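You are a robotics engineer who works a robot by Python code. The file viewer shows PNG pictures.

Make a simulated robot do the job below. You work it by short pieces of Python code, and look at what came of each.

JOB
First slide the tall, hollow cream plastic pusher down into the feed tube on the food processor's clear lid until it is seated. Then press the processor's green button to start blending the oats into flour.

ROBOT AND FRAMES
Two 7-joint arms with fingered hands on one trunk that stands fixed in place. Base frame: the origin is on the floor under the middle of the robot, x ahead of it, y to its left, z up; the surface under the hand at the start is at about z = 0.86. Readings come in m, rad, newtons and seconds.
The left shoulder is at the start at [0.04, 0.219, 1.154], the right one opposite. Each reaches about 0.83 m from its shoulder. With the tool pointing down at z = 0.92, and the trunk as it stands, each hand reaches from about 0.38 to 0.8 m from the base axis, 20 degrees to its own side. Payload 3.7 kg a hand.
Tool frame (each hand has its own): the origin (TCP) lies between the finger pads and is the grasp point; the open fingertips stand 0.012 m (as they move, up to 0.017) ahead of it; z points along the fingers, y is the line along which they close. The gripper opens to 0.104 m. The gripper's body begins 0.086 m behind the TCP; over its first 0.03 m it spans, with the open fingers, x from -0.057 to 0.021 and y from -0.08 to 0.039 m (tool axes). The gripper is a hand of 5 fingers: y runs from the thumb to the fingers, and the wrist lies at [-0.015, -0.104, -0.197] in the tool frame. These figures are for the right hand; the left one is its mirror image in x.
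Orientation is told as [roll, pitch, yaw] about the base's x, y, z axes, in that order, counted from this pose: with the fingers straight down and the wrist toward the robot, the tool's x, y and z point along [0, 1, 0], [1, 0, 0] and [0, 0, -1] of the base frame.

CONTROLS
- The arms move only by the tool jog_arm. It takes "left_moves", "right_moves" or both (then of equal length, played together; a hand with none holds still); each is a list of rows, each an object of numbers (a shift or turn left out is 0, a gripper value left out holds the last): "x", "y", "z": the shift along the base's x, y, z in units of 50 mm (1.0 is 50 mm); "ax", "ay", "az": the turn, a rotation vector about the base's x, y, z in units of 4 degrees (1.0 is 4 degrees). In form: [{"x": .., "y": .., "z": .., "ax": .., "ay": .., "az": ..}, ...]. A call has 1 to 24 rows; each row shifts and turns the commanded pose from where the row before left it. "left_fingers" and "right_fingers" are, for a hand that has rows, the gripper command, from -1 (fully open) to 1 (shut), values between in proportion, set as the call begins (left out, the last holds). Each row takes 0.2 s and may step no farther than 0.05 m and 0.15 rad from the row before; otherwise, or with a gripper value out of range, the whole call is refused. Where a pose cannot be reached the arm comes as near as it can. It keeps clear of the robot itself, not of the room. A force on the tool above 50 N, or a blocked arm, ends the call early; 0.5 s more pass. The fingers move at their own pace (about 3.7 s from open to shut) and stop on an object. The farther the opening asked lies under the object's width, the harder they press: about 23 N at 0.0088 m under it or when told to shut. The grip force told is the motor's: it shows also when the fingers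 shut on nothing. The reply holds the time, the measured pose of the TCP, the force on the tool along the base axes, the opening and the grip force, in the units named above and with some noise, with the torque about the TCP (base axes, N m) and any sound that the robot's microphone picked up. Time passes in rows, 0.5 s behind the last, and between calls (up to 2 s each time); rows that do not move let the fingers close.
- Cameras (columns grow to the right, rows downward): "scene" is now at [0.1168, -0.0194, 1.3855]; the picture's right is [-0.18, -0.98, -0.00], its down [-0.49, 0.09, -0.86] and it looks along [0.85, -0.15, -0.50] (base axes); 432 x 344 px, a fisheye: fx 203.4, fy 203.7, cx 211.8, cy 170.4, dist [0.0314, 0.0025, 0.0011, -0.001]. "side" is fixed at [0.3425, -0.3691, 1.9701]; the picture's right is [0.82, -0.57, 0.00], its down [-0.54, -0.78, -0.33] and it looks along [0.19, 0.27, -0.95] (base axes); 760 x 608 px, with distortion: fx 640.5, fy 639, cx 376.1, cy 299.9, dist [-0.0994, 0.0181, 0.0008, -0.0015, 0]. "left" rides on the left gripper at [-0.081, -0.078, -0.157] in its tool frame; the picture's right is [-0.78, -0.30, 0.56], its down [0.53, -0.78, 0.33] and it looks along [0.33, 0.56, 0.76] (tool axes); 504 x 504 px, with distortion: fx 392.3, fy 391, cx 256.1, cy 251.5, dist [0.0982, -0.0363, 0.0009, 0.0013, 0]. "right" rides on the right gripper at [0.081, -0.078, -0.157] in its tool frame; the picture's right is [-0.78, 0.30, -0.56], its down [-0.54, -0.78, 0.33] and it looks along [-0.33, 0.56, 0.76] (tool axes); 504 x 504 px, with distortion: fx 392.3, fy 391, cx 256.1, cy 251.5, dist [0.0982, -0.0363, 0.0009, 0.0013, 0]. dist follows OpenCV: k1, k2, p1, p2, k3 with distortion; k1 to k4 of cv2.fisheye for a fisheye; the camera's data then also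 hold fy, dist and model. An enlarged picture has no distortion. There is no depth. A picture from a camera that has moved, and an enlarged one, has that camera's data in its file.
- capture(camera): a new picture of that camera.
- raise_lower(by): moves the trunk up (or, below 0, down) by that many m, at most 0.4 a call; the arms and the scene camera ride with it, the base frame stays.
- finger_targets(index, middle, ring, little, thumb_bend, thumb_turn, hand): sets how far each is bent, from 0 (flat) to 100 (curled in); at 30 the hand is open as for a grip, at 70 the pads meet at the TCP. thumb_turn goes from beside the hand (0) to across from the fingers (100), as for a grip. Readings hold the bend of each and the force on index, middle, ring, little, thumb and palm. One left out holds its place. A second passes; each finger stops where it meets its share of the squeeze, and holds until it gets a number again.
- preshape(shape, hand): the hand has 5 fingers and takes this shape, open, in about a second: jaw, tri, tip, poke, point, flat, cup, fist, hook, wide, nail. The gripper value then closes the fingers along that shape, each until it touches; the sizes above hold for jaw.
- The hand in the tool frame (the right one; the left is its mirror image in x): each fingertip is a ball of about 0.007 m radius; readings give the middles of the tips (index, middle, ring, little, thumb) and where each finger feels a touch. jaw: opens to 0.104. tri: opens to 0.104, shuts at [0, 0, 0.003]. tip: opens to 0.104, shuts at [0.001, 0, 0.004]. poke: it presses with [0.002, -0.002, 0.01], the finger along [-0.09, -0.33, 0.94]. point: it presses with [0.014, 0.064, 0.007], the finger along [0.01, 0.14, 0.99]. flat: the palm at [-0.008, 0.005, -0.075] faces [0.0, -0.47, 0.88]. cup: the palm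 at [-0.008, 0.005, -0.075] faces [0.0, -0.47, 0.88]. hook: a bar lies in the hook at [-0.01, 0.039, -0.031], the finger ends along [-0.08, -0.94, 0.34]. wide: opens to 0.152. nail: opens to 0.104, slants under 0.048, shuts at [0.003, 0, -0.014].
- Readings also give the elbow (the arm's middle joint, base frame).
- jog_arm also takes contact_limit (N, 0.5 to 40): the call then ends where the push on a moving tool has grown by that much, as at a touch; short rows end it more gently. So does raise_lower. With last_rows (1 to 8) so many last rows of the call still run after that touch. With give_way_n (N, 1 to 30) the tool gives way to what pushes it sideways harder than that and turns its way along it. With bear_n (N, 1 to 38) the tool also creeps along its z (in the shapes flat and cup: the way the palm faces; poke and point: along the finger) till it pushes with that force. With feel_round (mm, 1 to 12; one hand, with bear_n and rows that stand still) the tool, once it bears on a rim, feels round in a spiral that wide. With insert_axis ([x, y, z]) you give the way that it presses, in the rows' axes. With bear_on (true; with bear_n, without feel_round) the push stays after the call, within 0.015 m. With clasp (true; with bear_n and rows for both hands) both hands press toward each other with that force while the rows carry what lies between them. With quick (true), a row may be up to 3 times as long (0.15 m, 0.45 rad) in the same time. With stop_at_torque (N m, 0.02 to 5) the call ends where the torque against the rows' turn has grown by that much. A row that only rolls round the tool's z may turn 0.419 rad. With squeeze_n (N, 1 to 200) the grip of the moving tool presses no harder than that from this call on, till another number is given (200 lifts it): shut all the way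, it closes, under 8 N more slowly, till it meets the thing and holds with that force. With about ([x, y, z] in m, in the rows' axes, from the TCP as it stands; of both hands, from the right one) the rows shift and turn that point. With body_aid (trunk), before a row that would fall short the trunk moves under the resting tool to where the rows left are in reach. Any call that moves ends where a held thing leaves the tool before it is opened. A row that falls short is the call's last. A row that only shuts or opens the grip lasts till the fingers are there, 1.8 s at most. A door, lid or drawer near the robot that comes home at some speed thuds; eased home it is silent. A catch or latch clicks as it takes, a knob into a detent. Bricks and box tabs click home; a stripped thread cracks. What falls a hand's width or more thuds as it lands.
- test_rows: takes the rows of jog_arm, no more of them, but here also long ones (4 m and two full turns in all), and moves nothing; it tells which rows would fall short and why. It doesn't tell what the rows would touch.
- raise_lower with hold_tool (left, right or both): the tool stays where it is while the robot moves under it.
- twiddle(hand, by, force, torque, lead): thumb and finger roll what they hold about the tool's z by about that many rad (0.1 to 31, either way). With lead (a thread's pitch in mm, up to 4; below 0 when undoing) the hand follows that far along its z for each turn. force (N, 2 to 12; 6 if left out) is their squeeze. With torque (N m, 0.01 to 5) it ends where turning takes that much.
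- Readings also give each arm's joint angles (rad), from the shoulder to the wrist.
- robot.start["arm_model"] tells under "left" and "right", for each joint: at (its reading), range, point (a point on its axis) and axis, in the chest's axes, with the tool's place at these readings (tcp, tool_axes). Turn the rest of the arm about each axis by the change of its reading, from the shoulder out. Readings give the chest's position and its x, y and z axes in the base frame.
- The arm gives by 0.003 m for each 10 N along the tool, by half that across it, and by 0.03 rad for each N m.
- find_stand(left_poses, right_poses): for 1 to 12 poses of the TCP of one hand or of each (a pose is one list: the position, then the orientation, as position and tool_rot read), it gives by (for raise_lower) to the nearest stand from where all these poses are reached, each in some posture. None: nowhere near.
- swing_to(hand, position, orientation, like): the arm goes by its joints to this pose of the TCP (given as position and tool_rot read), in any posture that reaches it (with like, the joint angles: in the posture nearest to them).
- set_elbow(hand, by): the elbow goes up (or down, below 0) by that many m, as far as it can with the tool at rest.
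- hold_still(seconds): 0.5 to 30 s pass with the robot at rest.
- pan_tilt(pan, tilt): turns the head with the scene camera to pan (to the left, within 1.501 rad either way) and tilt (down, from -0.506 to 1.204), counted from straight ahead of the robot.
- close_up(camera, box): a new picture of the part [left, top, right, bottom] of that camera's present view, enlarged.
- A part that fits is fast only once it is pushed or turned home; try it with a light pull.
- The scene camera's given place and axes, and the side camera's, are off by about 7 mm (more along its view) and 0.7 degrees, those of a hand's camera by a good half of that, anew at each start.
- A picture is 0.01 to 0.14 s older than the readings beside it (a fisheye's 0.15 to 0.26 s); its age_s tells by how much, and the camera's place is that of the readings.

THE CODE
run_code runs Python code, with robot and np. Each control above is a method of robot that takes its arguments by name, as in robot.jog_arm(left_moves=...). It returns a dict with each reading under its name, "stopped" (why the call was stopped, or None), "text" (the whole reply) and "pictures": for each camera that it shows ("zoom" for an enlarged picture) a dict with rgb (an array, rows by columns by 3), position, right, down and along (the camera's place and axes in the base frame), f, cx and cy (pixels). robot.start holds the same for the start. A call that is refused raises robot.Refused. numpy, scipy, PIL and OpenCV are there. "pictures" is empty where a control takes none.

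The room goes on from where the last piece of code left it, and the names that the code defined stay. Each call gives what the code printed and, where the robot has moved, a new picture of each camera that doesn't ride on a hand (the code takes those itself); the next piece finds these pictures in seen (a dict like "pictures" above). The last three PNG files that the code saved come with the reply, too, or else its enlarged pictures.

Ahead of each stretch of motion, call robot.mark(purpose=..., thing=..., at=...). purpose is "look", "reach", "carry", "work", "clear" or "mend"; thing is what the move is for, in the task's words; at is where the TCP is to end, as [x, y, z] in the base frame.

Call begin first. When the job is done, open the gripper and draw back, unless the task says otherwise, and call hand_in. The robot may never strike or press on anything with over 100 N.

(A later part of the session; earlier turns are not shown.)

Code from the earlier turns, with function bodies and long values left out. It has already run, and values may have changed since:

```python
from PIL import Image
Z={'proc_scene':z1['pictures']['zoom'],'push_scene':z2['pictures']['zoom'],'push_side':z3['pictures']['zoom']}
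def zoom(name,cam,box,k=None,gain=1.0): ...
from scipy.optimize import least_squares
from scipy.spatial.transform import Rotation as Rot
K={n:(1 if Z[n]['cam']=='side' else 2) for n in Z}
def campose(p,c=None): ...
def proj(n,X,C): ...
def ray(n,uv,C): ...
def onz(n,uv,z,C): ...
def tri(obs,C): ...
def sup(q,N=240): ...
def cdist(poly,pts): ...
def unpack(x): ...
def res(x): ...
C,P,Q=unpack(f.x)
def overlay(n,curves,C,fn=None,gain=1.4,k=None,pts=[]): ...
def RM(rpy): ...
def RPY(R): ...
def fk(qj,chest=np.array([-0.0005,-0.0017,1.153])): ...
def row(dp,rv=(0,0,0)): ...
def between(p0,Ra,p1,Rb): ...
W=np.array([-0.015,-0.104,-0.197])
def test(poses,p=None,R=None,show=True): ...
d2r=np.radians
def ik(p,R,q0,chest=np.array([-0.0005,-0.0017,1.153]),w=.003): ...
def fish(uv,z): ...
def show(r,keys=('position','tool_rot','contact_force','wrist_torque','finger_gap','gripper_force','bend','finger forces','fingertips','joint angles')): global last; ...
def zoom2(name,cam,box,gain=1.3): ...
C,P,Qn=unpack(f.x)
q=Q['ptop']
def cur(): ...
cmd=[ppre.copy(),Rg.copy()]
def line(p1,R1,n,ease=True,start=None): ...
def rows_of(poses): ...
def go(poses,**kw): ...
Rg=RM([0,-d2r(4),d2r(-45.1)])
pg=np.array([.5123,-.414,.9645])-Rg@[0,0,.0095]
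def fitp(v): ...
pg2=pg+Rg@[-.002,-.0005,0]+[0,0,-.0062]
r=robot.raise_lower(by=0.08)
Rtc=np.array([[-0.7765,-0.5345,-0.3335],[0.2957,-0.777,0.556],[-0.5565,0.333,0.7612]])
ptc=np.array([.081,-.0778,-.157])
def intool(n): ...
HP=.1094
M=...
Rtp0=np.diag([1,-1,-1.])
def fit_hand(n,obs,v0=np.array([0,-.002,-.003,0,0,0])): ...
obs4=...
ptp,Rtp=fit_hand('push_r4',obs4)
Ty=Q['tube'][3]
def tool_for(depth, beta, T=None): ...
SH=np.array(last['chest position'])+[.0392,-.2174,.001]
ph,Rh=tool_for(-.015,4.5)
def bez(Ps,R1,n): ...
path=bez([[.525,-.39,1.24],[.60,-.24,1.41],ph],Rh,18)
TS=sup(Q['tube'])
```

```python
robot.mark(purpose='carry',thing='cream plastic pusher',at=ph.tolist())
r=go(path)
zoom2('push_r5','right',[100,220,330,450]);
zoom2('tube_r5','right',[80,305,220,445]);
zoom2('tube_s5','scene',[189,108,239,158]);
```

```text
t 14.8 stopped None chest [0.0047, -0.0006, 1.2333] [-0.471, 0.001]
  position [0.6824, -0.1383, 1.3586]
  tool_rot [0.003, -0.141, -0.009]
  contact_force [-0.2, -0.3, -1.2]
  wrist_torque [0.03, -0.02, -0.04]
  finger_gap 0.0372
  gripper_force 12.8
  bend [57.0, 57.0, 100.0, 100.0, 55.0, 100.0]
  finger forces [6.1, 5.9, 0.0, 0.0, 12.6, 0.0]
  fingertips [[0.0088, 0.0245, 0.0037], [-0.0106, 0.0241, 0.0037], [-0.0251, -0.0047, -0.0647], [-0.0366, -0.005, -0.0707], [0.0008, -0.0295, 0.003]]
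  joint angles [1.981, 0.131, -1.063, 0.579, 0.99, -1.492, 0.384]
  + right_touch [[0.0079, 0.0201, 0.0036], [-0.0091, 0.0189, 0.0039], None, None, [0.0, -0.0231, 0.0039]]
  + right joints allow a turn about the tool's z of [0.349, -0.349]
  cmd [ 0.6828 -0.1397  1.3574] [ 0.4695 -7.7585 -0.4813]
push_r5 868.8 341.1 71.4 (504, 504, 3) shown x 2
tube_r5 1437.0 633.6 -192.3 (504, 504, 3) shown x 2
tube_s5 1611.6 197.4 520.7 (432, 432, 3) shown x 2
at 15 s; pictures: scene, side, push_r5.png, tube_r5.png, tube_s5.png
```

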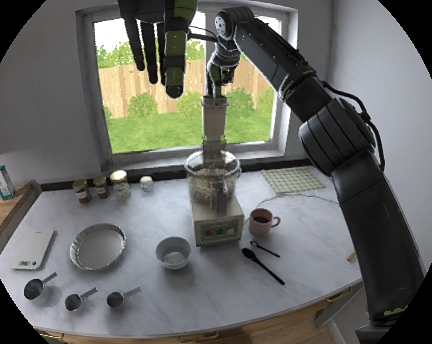

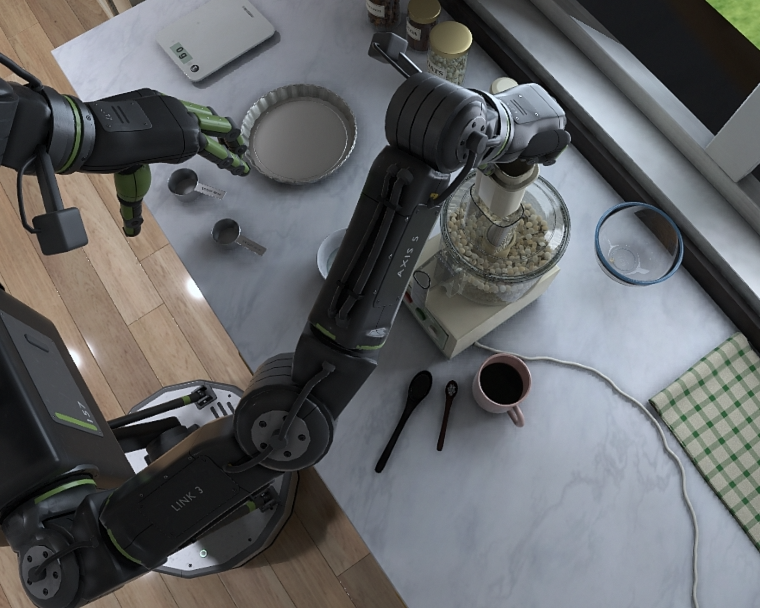

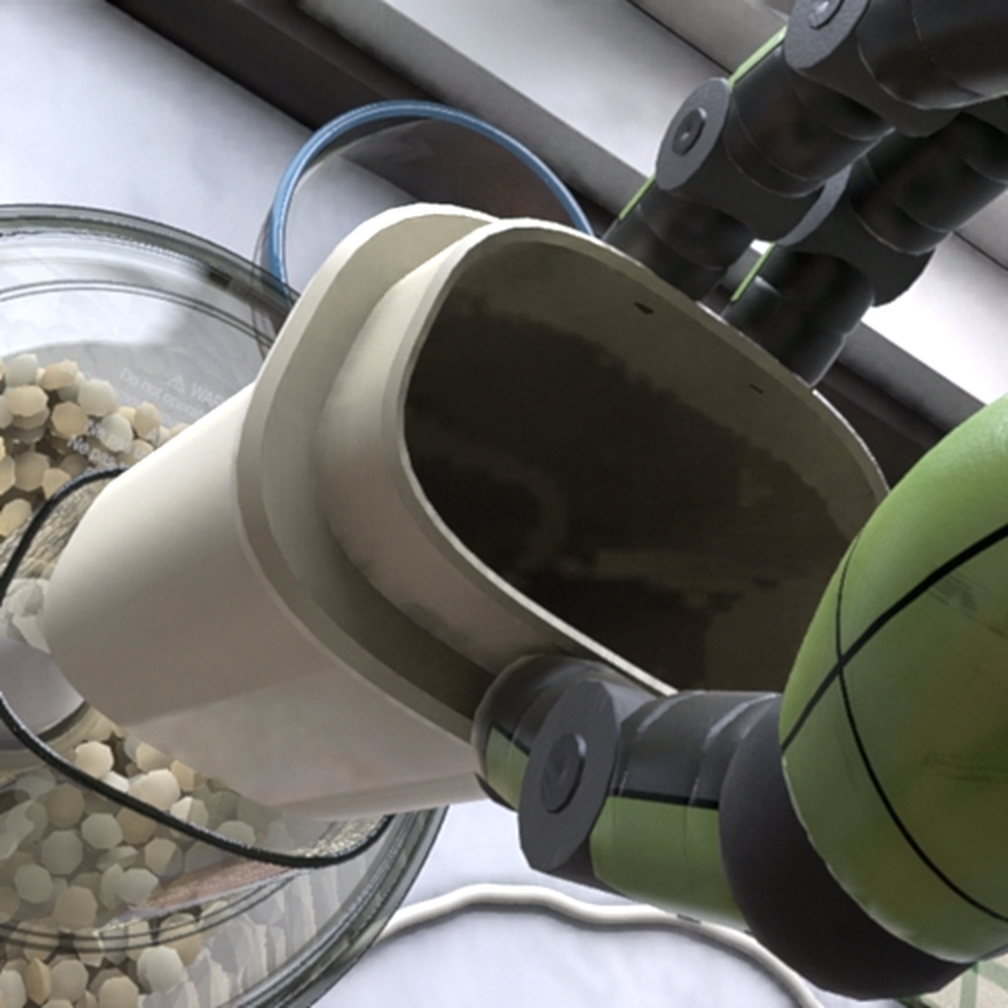

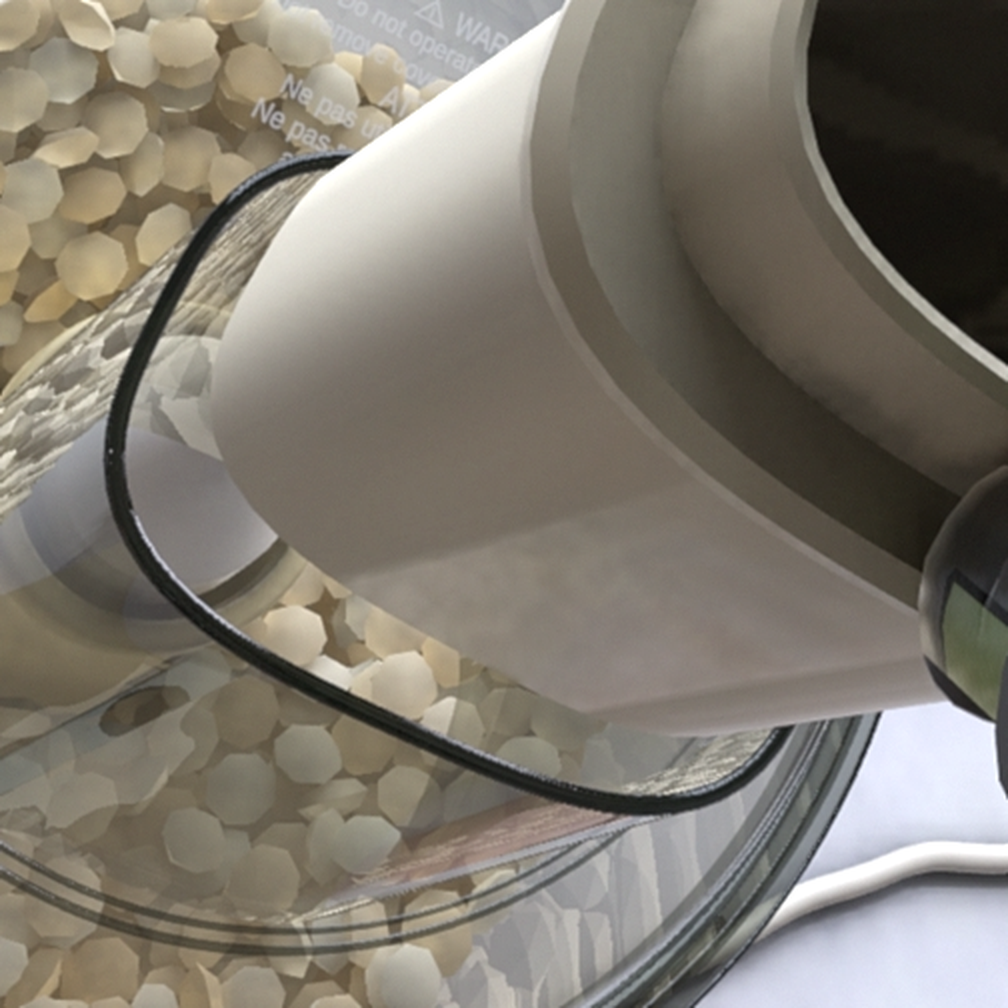

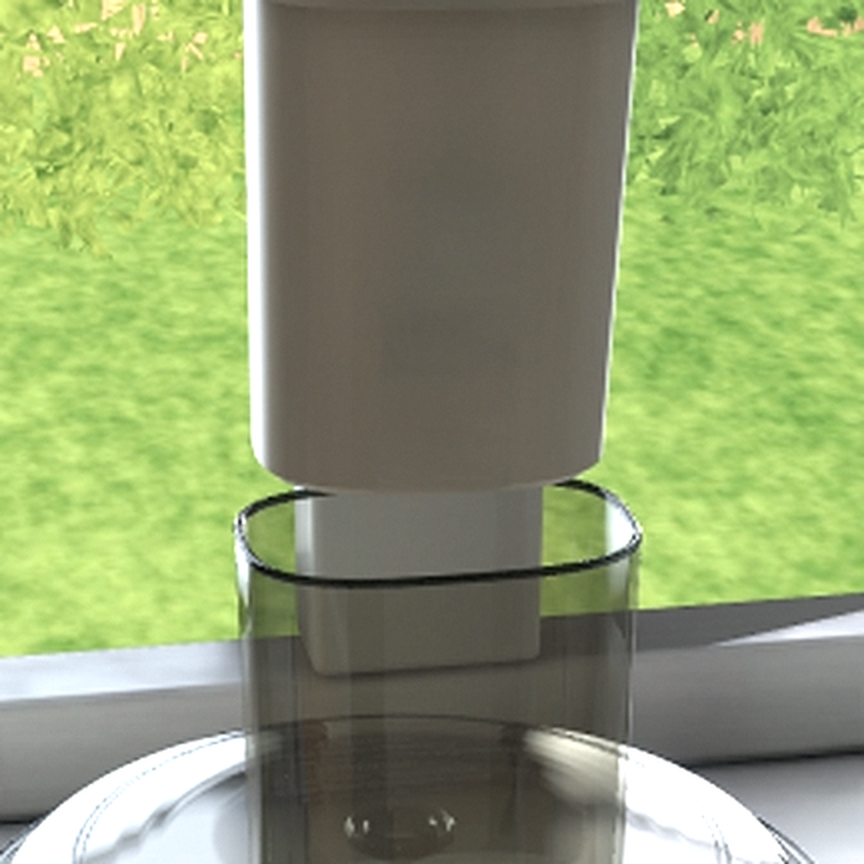

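```python
zoom2('tube_d5','side',[440,145,560,241])
zoom2('all_s5','scene',[182,85,246,149])
obs5=dict(top=[(520,220),(480,231),(445,266),(408,335),(391,410),(395,475),(425,536),(480,590),(560,645),(650,695),(886,485),(858,432),(810,385),(720,316),(640,260),(580,232)],
 bot=[(100,500),(68,555),(47,610),(55,655),(85,700),(150,746),(220,783),(275,807)],
 junc=[(388,293),(348,355),(320,430),(323,505),(357,575),(420,632),(490,675)])
ptp5,Rtp5=fit_hand('push_r5',obs5)
```

```text
tube_d5 3944.1 -392.9 971.3 (607, 760, 3) shown x 1
all_s5 1265.4 201.0 565.1 (432, 432, 3) shown x 2
[ 0.0005 -0.0009 -0.0038] [2.9685 0.1119 1.7561] rms 2.0009218976242393
at 15 s; pictures: tube_d5.png, all_s5.png
```

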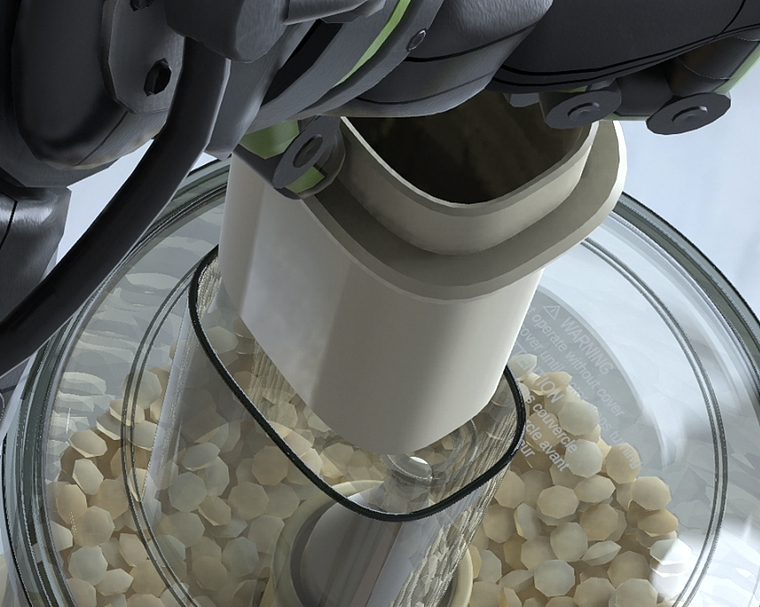

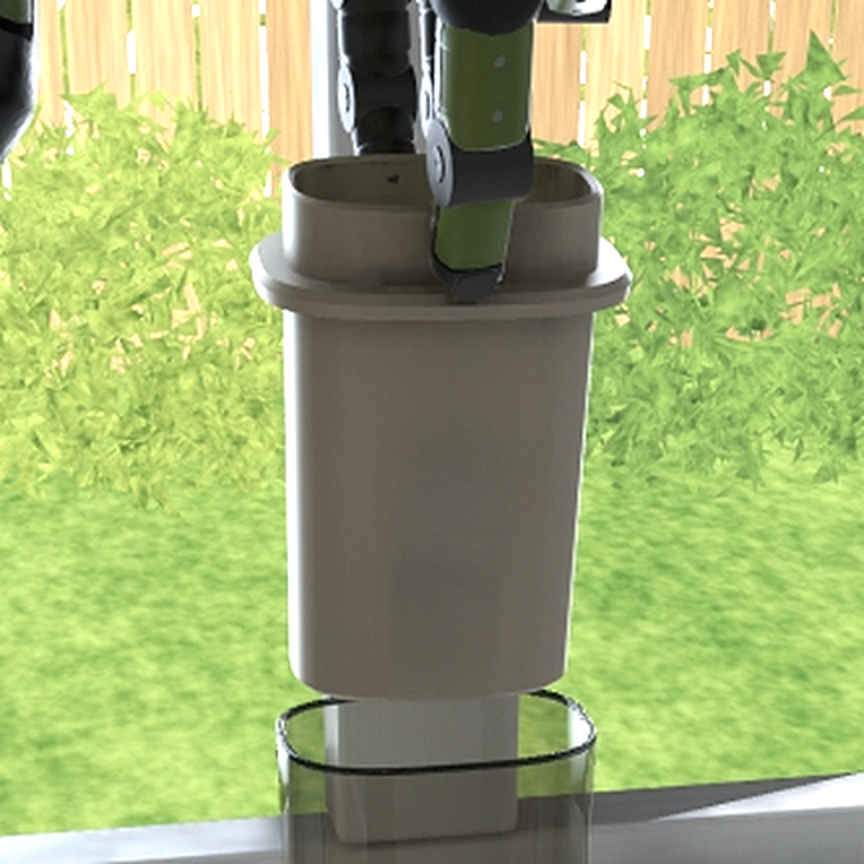

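```python
O={'tube_r5':dict(tube=[(335,159),(290,168),(245,192),(200,245),(160,320),(125,390),(112,455),(122,520),(155,575),(220,632),(300,682),(400,730),(500,772),(590,798),(670,806),(730,786),(775,745)],
   bot=[(290,215),(250,280),(222,335),(211,395),(220,455),(250,510),(300,553),(380,607),(470,657),(570,708),(630,730)]),
 'push_r5':dict(top=obs5['top'],junc=obs5['junc']),
 'tube_d5':dict(tube=[(212,256),(196,275),(193,305),(205,345),(240,395),(280,443),(320,485),(360,510),(395,518),(430,511),(470,489),(503,461),(520,430),(519,398),(508,373)],
   bot=[(222,280),(240,317),(270,360),(305,402),(340,436),(375,453),(405,455),(440,440),(470,420),(490,400)],
   top=[(345,125),(375,165),(410,195),(445,210),(485,209),(530,190),(570,163),(594,135)],junc=[(360,205),(400,238),(450,254),(500,246),(545,220),(578,185)]),
 'tube_s5':dict(tube=[(310,493),(270,502),(243,517),(238,535),(255,564),(300,579),(380,583),(470,579),(560,571),(615,558),(638,537),(628,510),(600,490)],
   bot=[(256,460),(275,475),(320,487),(400,491),(480,488),(550,480),(590,466)])}
def resrel(v,ret=False):
    Rp=Rot.from_rotvec(v[3:6]).as_matrix()@Rot.from_euler('z',Ty).as_matrix()
    Cc={c:C[c].copy() for c in C}
    Cc['right'][:3]+=v[6:9];Cc['side'][:3]+=v[9:12];Cc['scene'][:3]+=v[12:15];Cc['right'][3:]+=v[18:21]
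    Mm=dict(M);Mm['bot']=sup([0,0,-HP-v[15],0,.032+v[16],.0202+v[17],3])
    r=[v[6:15]/.003,v[15:18]/.001,v[18:21]/.004]
    for n,o in O.items():
        for k,pts in o.items():
            S=sup(Q['tube']) if k=='tube' else v[:3]+Mm[k]@Rp.T
            r.append(cdist(proj(n,S,Cc),pts)/K[n])
    if ret: return Rp,Cc,Mm
    return np.concatenate(r)
pn,Rn=cur()
g=least_squares(resrel,np.r_[pn+Rn@ptp5,0,-.08,0,np.zeros(15)],x_scale='jac');v=g.x
Rp,Cc,Mm=resrel(v,True)
print('rms',np.sqrt(np.mean(g.fun**2)),'top',v[:3],'rot',np.degrees(v[3:6]),v[6:])
print('sd',np.sqrt(np.diag(np.linalg.inv(g.jac.T@g.jac)))[:6])
print('bottom - rim',v[:3]+Rp@[0,0,-HP-v[15]]-Q['tube'][:3])
ptp_e=cmd[1].T@(v[:3]-cmd[0]);Rtp_e=cmd[1].T@Rp
print(ptp_e,np.degrees(Rot.from_matrix(Rtp_e@Rtp0.T).as_rotvec()))
for n in ['tube_r5','tube_d5','all_s5']: overlay(n,[sup(Q['tube'])]+[v[:3]+Mm[k]@Rp.T for k in Mm],Cc,gain=1.1)
```

```text
rms 0.883932584075558 top [ 0.6811 -0.1386  1.3628] rot [ 0.7008 -4.9292 -2.7046] [ 0.0011 -0.0007  0.0005  0.0002 -0.      0.0005  0.0002 -0.0001  0.0003 -0.0003  0.0003  0.0004 -0.0036 -0.0017  0.0018]
sd [0.0003 0.0002 0.0004 0.0015 0.0027 0.0044]
bottom - rim [-0.0019  0.0023  0.0182]
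[ 0.0011 -0.001  -0.0056] [2.822  0.1012 2.2252]
at 15 s; pictures: o_tube_r5.png, o_tube_d5.png, o_all_s5.png
```

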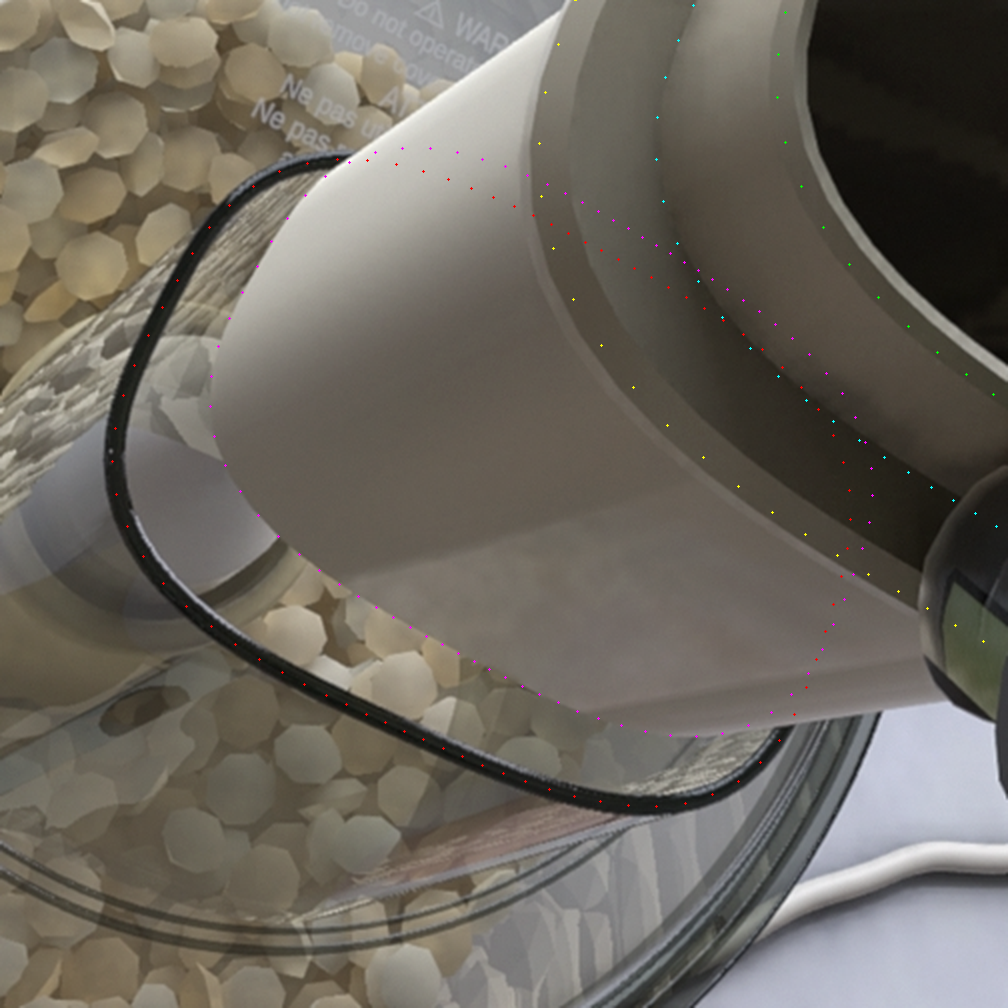

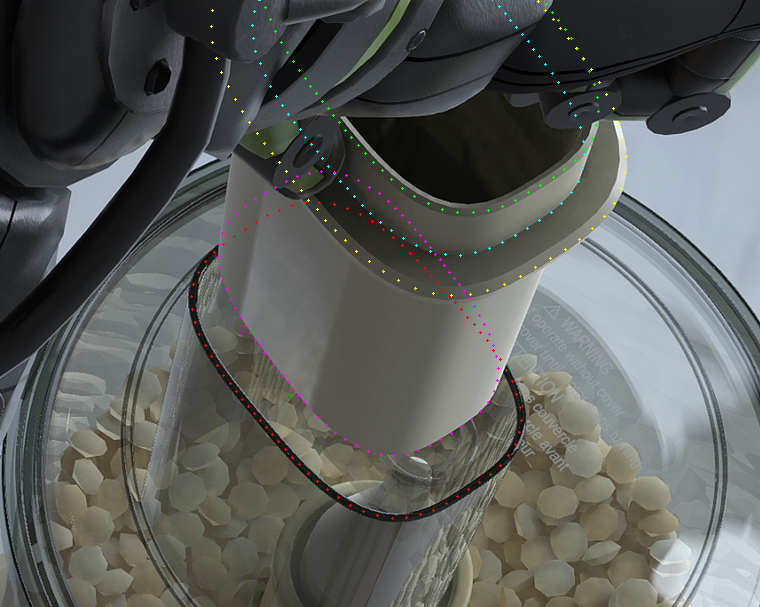

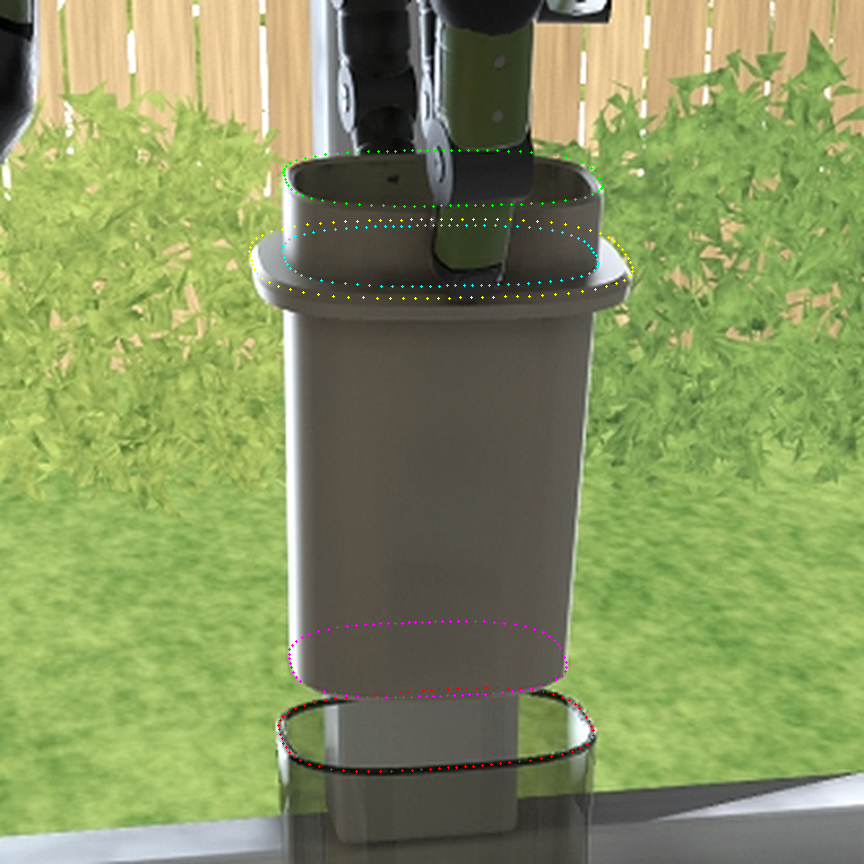

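```python
ptp,Rtp=ptp_e,Rtp_e
prof=[(-.014,4.7),(-.009,4.4),(-.004,4.2),(.001,3.9),(.006,3.5),(.012,3.0),(.019,2.4),(.026,1.8),(.034,1.1),(.042,.5),(.05,0),(.06,0),(.07,0),(.078,0),(.082,0),(.0845,0),(.086,0),(.0875,0),(.089,0),(.090,0),(.091,0),(.092,0)]
path=[tool_for(d,b) for d,b in prof]
t=robot.test_rows(right_moves=rows_of(path))['text'];print(t)
if t.startswith('every'):
    robot.mark(purpose='work',thing='cream plastic pusher, down into the feed tube',at=tool_for(.088,0)[0].tolist())
    r=go(path,contact_limit=5)
    print(r['text'].split('\n')[0:2])
    zoom2('tube_s6','scene',[186,112,242,168]);zoom2('push_r6','right',[100,220,330,450]);
```

```text
every row is in reach
right fingertips at the last pose, as now bent (base frame): [[0.717, -0.131, 1.245], [0.718, -0.15, 1.245], [0.687, -0.166, 1.313], [0.686, -0.178, 1.319], [0.664, -0.141, 1.243]]
t 20.8 stopped stopped in row 22 (right hand): the force on the tool changed by as much as was asked; the commanded pose now lies on the row's line, as far along as the tool got chest [0.0044, -0.0008, 1.2328] [-0.471, 0.0]
  position [0.6925, -0.1411, 1.2525]
  tool_rot [0.0, -0.046, 0.041]
  contact_force [-0.2, 0.3, 1.7]
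  wrist_torque [0.01, -0.05, 0.01]
  finger_gap 0.0373
  gripper_force 12.5
  bend [57.0, 57.0, 100.0, 100.0, 55.0, 100.0]
  finger forces [6.2, 6.6, 0.1, 0.0, 12.8, 0.1]
  fingertips [[0.0088, 0.0245, 0.0037], [-0.0102, 0.0242, 0.0042], [-0.0251, -0.0047, -0.0647], [-0.0366, -0.005, -0.0707], [-0.0002, -0.0297, 0.0036]]
  joint angles [1.782, 0.229, -1.094, 0.775, 1.019, -1.454, 0.429]
  + right_touch [[0.0079, 0.0202, 0.0051], [-0.0092, 0.0186, 0.0042], None, None, [-0.0001, -0.0238, 0.003]]
  + right joints allow a turn about the tool's z of [0.698, -0.698]
  + stopped in row 22 (right hand) the force on the tool changed by as much as was asked; the commanded pose now lies on the row's line, as far along as the tool got
  cmd [ 0.6925 -0.1411  1.2525] [ 0.     -2.6356  2.3491]
['time: 20.8', 'left_position: [0.3606, -0.0276, 1.4345]']
tube_s6 1520.7 198.5 449.6 (432, 432, 3) shown x 2
push_r6 868.8 341.1 71.4 (504, 504, 3) shown x 2
at 21 s; pictures: scene, side, tube_s6.png, push_r6.png
```

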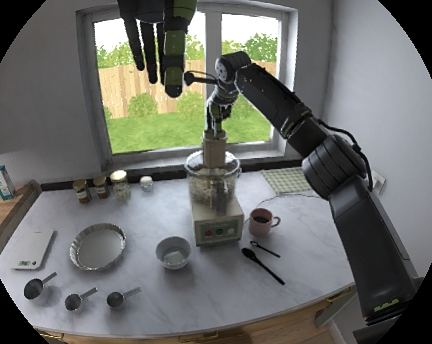

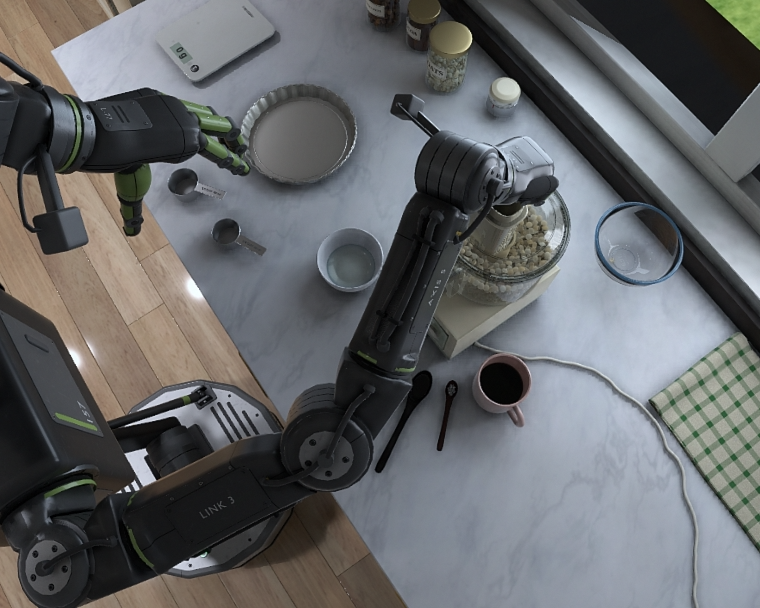

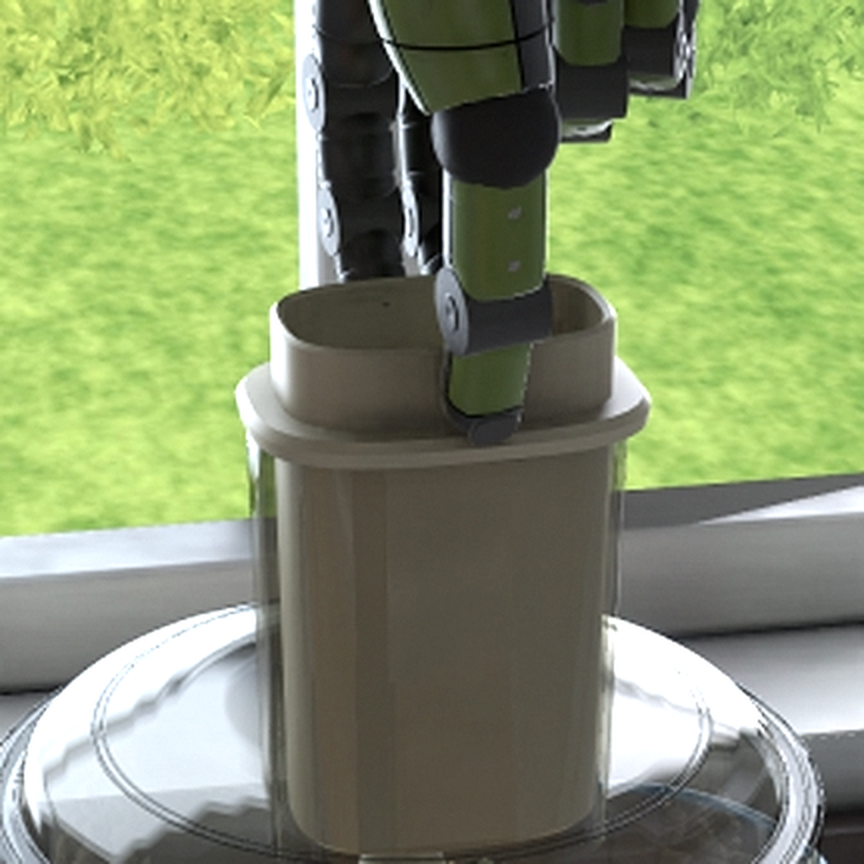

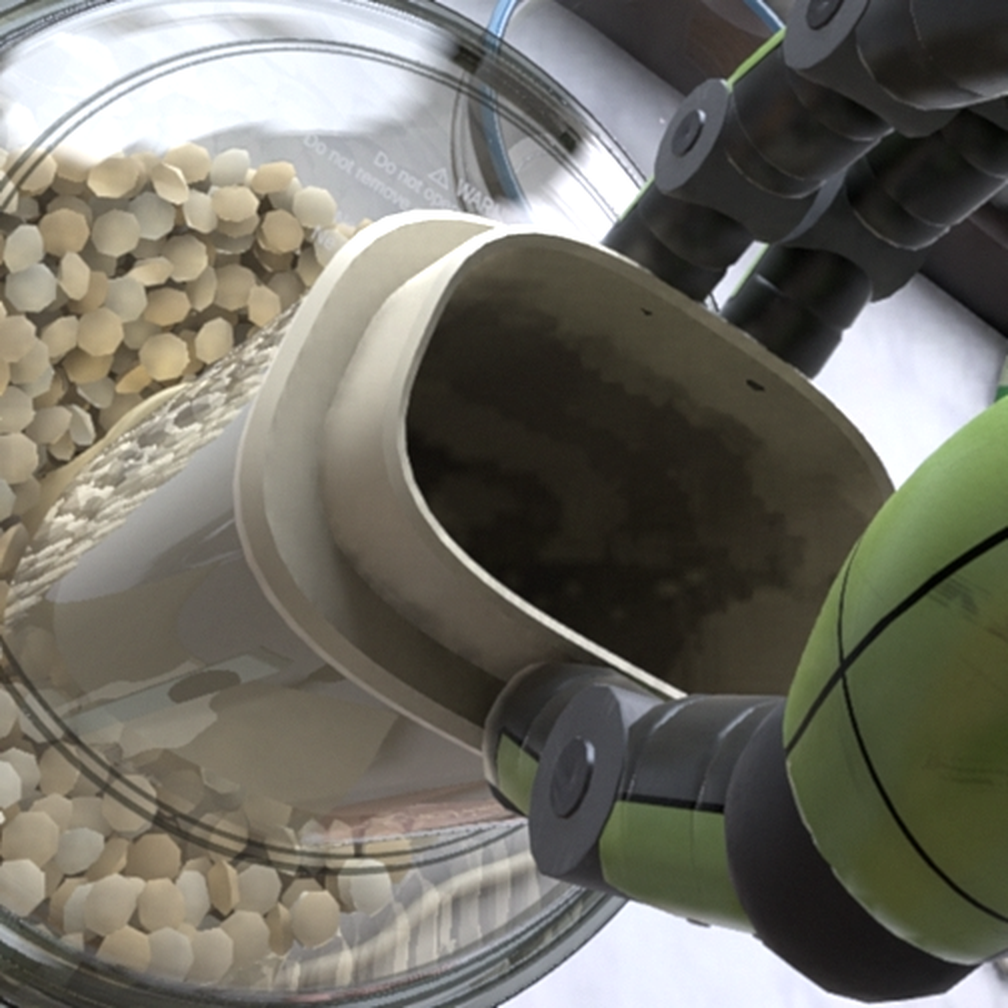

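```python
zoom2('tube_d6','side',[440,160,560,256])
Tq=Q['tube'];rim_out=Tq.copy();rim_out[4:6]=[.0404,.0286]
Rp0=Rot.from_euler('z',Ty).as_matrix();topc=Tq[:3]+[0,0,.0212]
for n in ['tube_s6','tube_d6','push_r6']: overlay(n,[sup(rim_out),topc+M['top']@Rp0.T],Cc,gain=1.1)
```

```text
tube_d6 3954.6 -394.2 878.7 (607, 760, 3) shown x 1
at 21 s; pictures: o_tube_s6.png, o_tube_d6.png, o_push_r6.png
```

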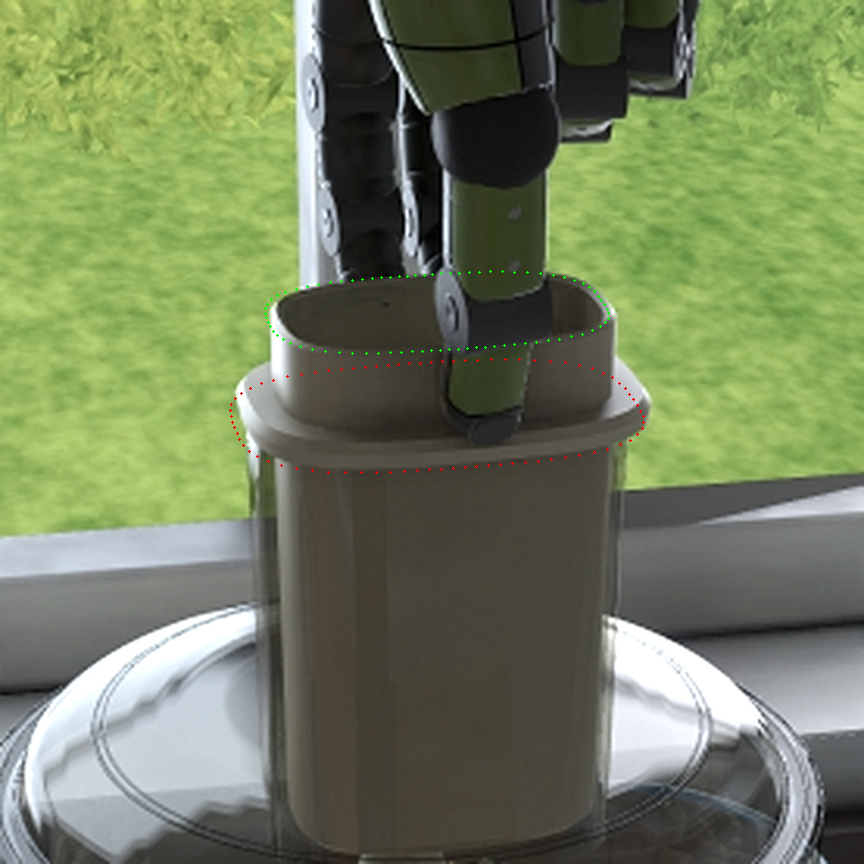

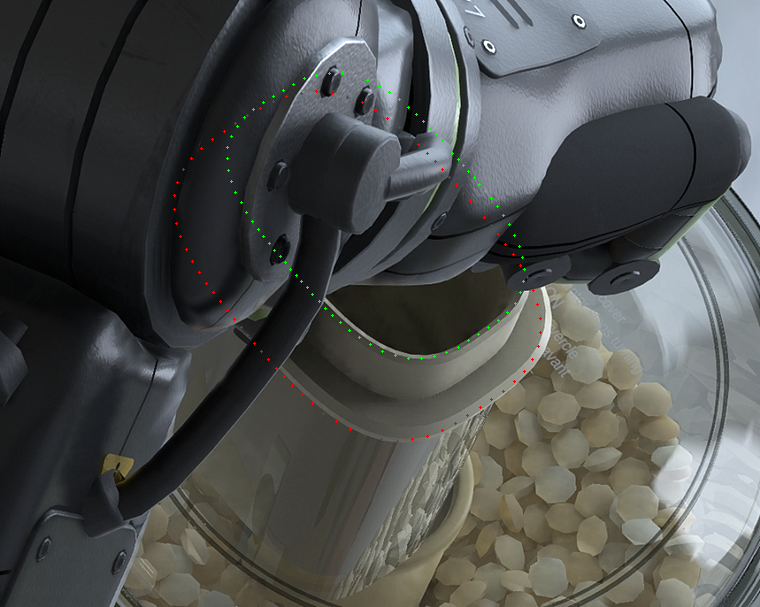

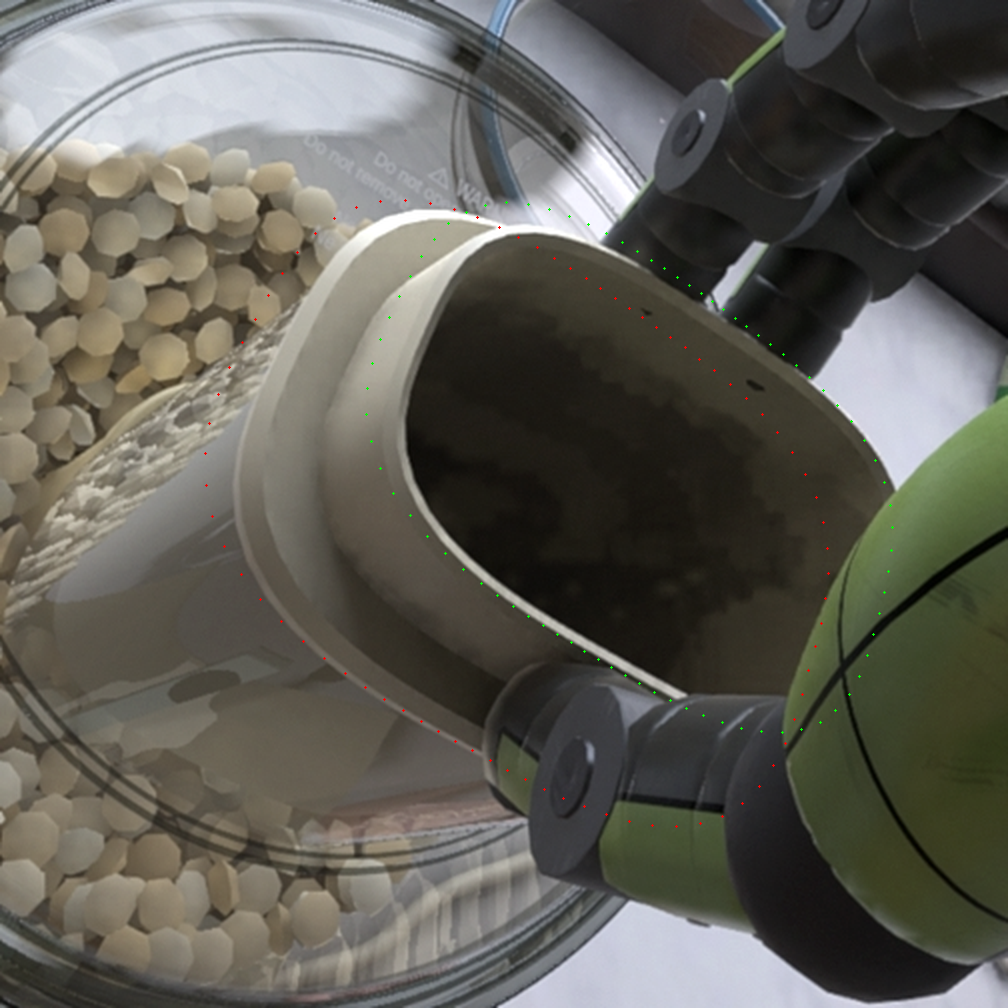

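```python
TIP=np.array([0.014,0.064,0.007]);FD=np.array([.01,.14,.99]);BALL=TIP-.007*FD
Rb=RM([0,-d2r(46),0]);G=P['green'].copy()
pb=G-[.007+.03,0,0]-Rb@BALL;print('prepress',pb,'wrist',pb+Rb@W)
p0,R0_=cmd[0].copy(),cmd[1].copy()
Rl=RM([0,-d2r(14),d2r(1)]);pl=p0+[-.035,-.003,.05]
lift=[(p0,R0_)]*3+bez([p0+[0,0,.03],p0+[-.005,0,.05],pl],Rl,6)
save=list(cmd);cmd[:]=[pl,Rl]
down=bez([[.46,-.165,1.31],[.43,-.165,1.0],pb],Rb,20);cmd[:]=save
for p,R in down: print(p,'tip',p+R@BALL,'wrist',p+R@W,'cam',p+R@ptc)
t=robot.test_rows(right_moves=rows_of(lift[3:]+down[1::2]+[(pb+[.04,0,0],Rb)]))['text'];print(t)
```

```text
prepress [ 0.5114 -0.1539  0.8936] wrist [ 0.2974 -0.1689  0.9556]
[ 0.6458 -0.1453  1.3026] tip [ 0.7066 -0.1304  1.3184] wrist [ 0.4957 -0.1629  1.4669] cam [ 0.5295 -0.0663  1.4348]
[ 0.6293 -0.1471  1.3013] tip [ 0.6898 -0.1321  1.3182] wrist [ 0.4765 -0.1646  1.4631] cam [ 0.5109 -0.068   1.4316]
[ 0.6095 -0.1491  1.2975] tip [ 0.6696 -0.1342  1.3157] wrist [ 0.4532 -0.1665  1.4561] cam [ 0.4883 -0.07    1.4253]
[ 0.5875 -0.1513  1.2899] tip [ 0.6472 -0.1365  1.3096] wrist [ 0.4273 -0.1687  1.4444] cam [ 0.4633 -0.0722  1.4146]
[ 0.565  -0.1536  1.2775] tip [ 0.6241 -0.1388  1.2989] wrist [ 0.4004 -0.1708  1.4274] cam [ 0.4372 -0.0743  1.3986]
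[ 0.543  -0.1557  1.2598] tip [ 0.6014 -0.141   1.2831] wrist [ 0.3737 -0.1728  1.4044] cam [ 0.4116 -0.0763  1.3768]
[ 0.5228 -0.1576  1.2367] tip [ 0.5804 -0.1429  1.2619] wrist [ 0.3486 -0.1746  1.3754] cam [ 0.3875 -0.0781  1.3492]
[ 0.5051 -0.1591  1.2085] tip [ 0.5618 -0.1445  1.2358] wrist [ 0.3261 -0.176   1.3409] cam [ 0.366  -0.0796  1.3161]
[ 0.4907 -0.1603  1.1761] tip [ 0.5463 -0.1458  1.2055] wrist [ 0.3068 -0.177   1.3018] cam [ 0.3477 -0.0806  1.2785]
[ 0.4799 -0.161   1.1408] tip [ 0.5343 -0.1466  1.1722] wrist [ 0.2914 -0.1775  1.2594] cam [ 0.3333 -0.0812  1.2377]
[ 0.4728 -0.1613  1.1038] tip [ 0.5261 -0.1469  1.1373] wrist [ 0.2801 -0.1776  1.2153] cam [ 0.3228 -0.0813  1.1953]
[ 0.4695 -0.1611  1.0669] tip [ 0.5216 -0.1468  1.1023] wrist [ 0.2728 -0.1773  1.1712] cam [ 0.3163 -0.081   1.1527]
[ 0.4697 -0.1607  1.0315] tip [ 0.5204 -0.1464  1.0687] wrist [ 0.2693 -0.1766  1.1286] cam [ 0.3136 -0.0804  1.1118]
[ 0.4727 -0.1599  0.9988] tip [ 0.5222 -0.1457  1.0378] wrist [ 0.2691 -0.1756  1.089 ] cam [ 0.314  -0.0795  1.0738]
[ 0.4781 -0.1588  0.9699] tip [ 0.5263 -0.1447  1.0105] wrist [ 0.2717 -0.1744  1.0537] cam [ 0.3172 -0.0783  1.0399]
[ 0.485  -0.1577  0.9455] tip [ 0.532  -0.1437  0.9874] wrist [ 0.2762 -0.1731  1.0233] cam [ 0.3222 -0.077   1.0108]
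[ 0.4926 -0.1566  0.9259] tip [ 0.5386 -0.1425  0.9689] wrist [ 0.282  -0.1718  0.9983] cam [ 0.3283 -0.0758  0.987 ]
[ 0.5001 -0.1555  0.9109] tip [ 0.5452 -0.1415  0.9549] wrist [ 0.288  -0.1706  0.9788] cam [ 0.3346 -0.0746  0.9685]
[ 0.5066 -0.1546  0.9002] tip [ 0.5509 -0.1406  0.945 ] wrist [ 0.2934 -0.1696  0.9647] cam [ 0.3402 -0.0736  0.9552]
[ 0.5114 -0.1539  0.8936] tip [ 0.5552 -0.14    0.9389] wrist [ 0.2974 -0.1689  0.9556] cam [ 0.3444 -0.0729  0.9467]
every row is in reach
right fingertips at the last pose, as now bent (base frame): [[0.572, -0.145, 0.908], [0.571, -0.163, 0.908], [0.502, -0.179, 0.936], [0.497, -0.191, 0.939], [0.534, -0.154, 0.871]]
at 21 s; pictures: scene, side
```

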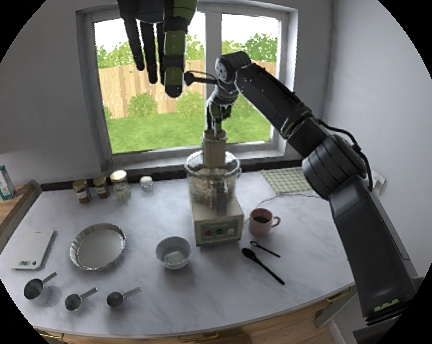

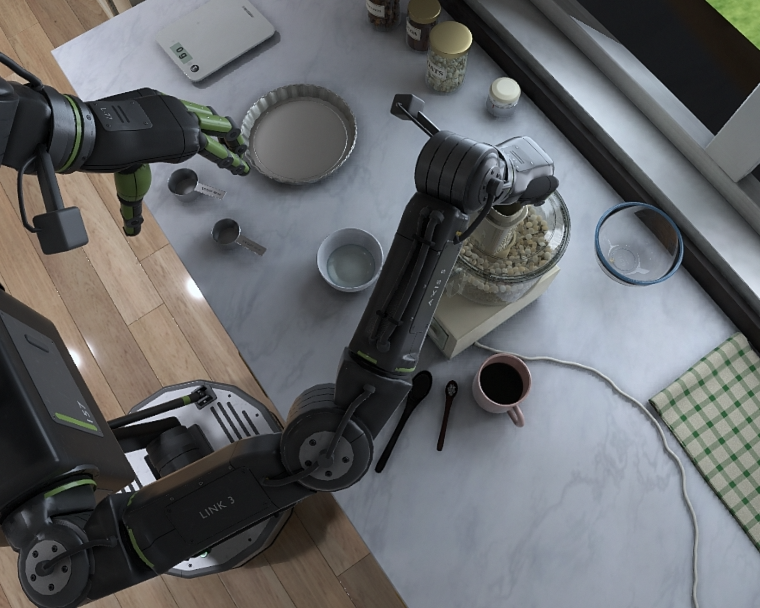

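```python
pl=p0+[-.035,-.012,.05]
lift=[(p0,R0_)]*3+bez([p0+[0,0,.03],p0+[-.005,0,.05],pl],Rl,6)
robot.mark(purpose='clear',thing='cream plastic pusher',at=pl.tolist())
r=go(lift,right_fingers=-0.45,squeeze_n=200)
if not r['stopped']:
    robot.mark(purpose='reach',thing="processor's green button",at=pb.tolist())
    r=robot.preshape(shape='point',hand='right');show(r)
    print(pb+np.array(r['right_fingertips'])@Rb.T)
zoom2('tube_s7','scene',[174,80,254,175]);
p=robot.capture(camera='right')['pictures']['right'];Image.fromarray(p['rgb']).resize((1008,1008),Image.LANCZOS).save('r7.png')
```

```text
t 24.0 stopped None chest [0.0044, -0.001, 1.2328] [-0.471, 0.0]
  position [0.6578, -0.1536, 1.3017]
  tool_rot [-0.002, -0.245, 0.015]
  contact_force [-0.8, 0.1, 0.2]
  wrist_torque [-0.01, 0.03, -0.03]
  finger_gap 0.0755
  gripper_force 0.0
  bend [41.0, 41.0, 95.0, 96.0, 41.0, 99.0]
  finger forces [0.0, 0.1, 0.1, 0.0, 0.1, 0.0]
  fingertips [[0.0092, 0.0437, 0.0031], [-0.0091, 0.0444, 0.0039], [-0.0249, -0.0065, -0.0554], [-0.0365, -0.0077, -0.0621], [0.0002, -0.0463, 0.0033]]
  joint angles [1.768, 0.424, -1.061, 1.218, 0.935, -1.496, 0.639]
  + right joints allow a turn about the tool's z of [1.222, -1.222]
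  cmd [ 0.6575 -0.1531  1.3025] [  0. -14.   1.]
t 25.6 stopped None chest [0.0033, -0.0016, 1.2335] [-0.471, 0.0]
  position [0.6581, -0.1541, 1.3012]
  tool_rot [-0.002, -0.245, 0.015]
  contact_force [-0.5, 0.7, -0.8]
  wrist_torque [0.04, 0.03, 0.03]
  finger_gap 0.0003
  gripper_force 0.0
  bend [26.0, 96.0, 97.0, 96.0, 100.0, 57.0]
  finger forces [0.0, 0.1, 0.0, 0.0, 0.0, 0.0]
  fingertips [[0.0133, 0.0665, -0.002], [-0.0103, -0.0081, -0.052], [-0.0247, -0.0101, -0.0575], [-0.0374, -0.0109, -0.0609], [0.0187, 0.0327, -0.0263]]
  joint angles [1.766, 0.426, -1.061, 1.22, 0.935, -1.497, 0.639]
[[ 0.5561 -0.1406  0.9428]
 [ 0.4683 -0.1642  0.9239]
 [ 0.463  -0.1786  0.9263]
 [ 0.46   -0.1913  0.928 ]
 [ 0.5152 -0.1352  0.9354]]
tube_s7 861.2 205.4 412.2 (432, 432, 3) shown x 2
at 26 s; pictures: scene, side, tube_s7.png, r7.png
```

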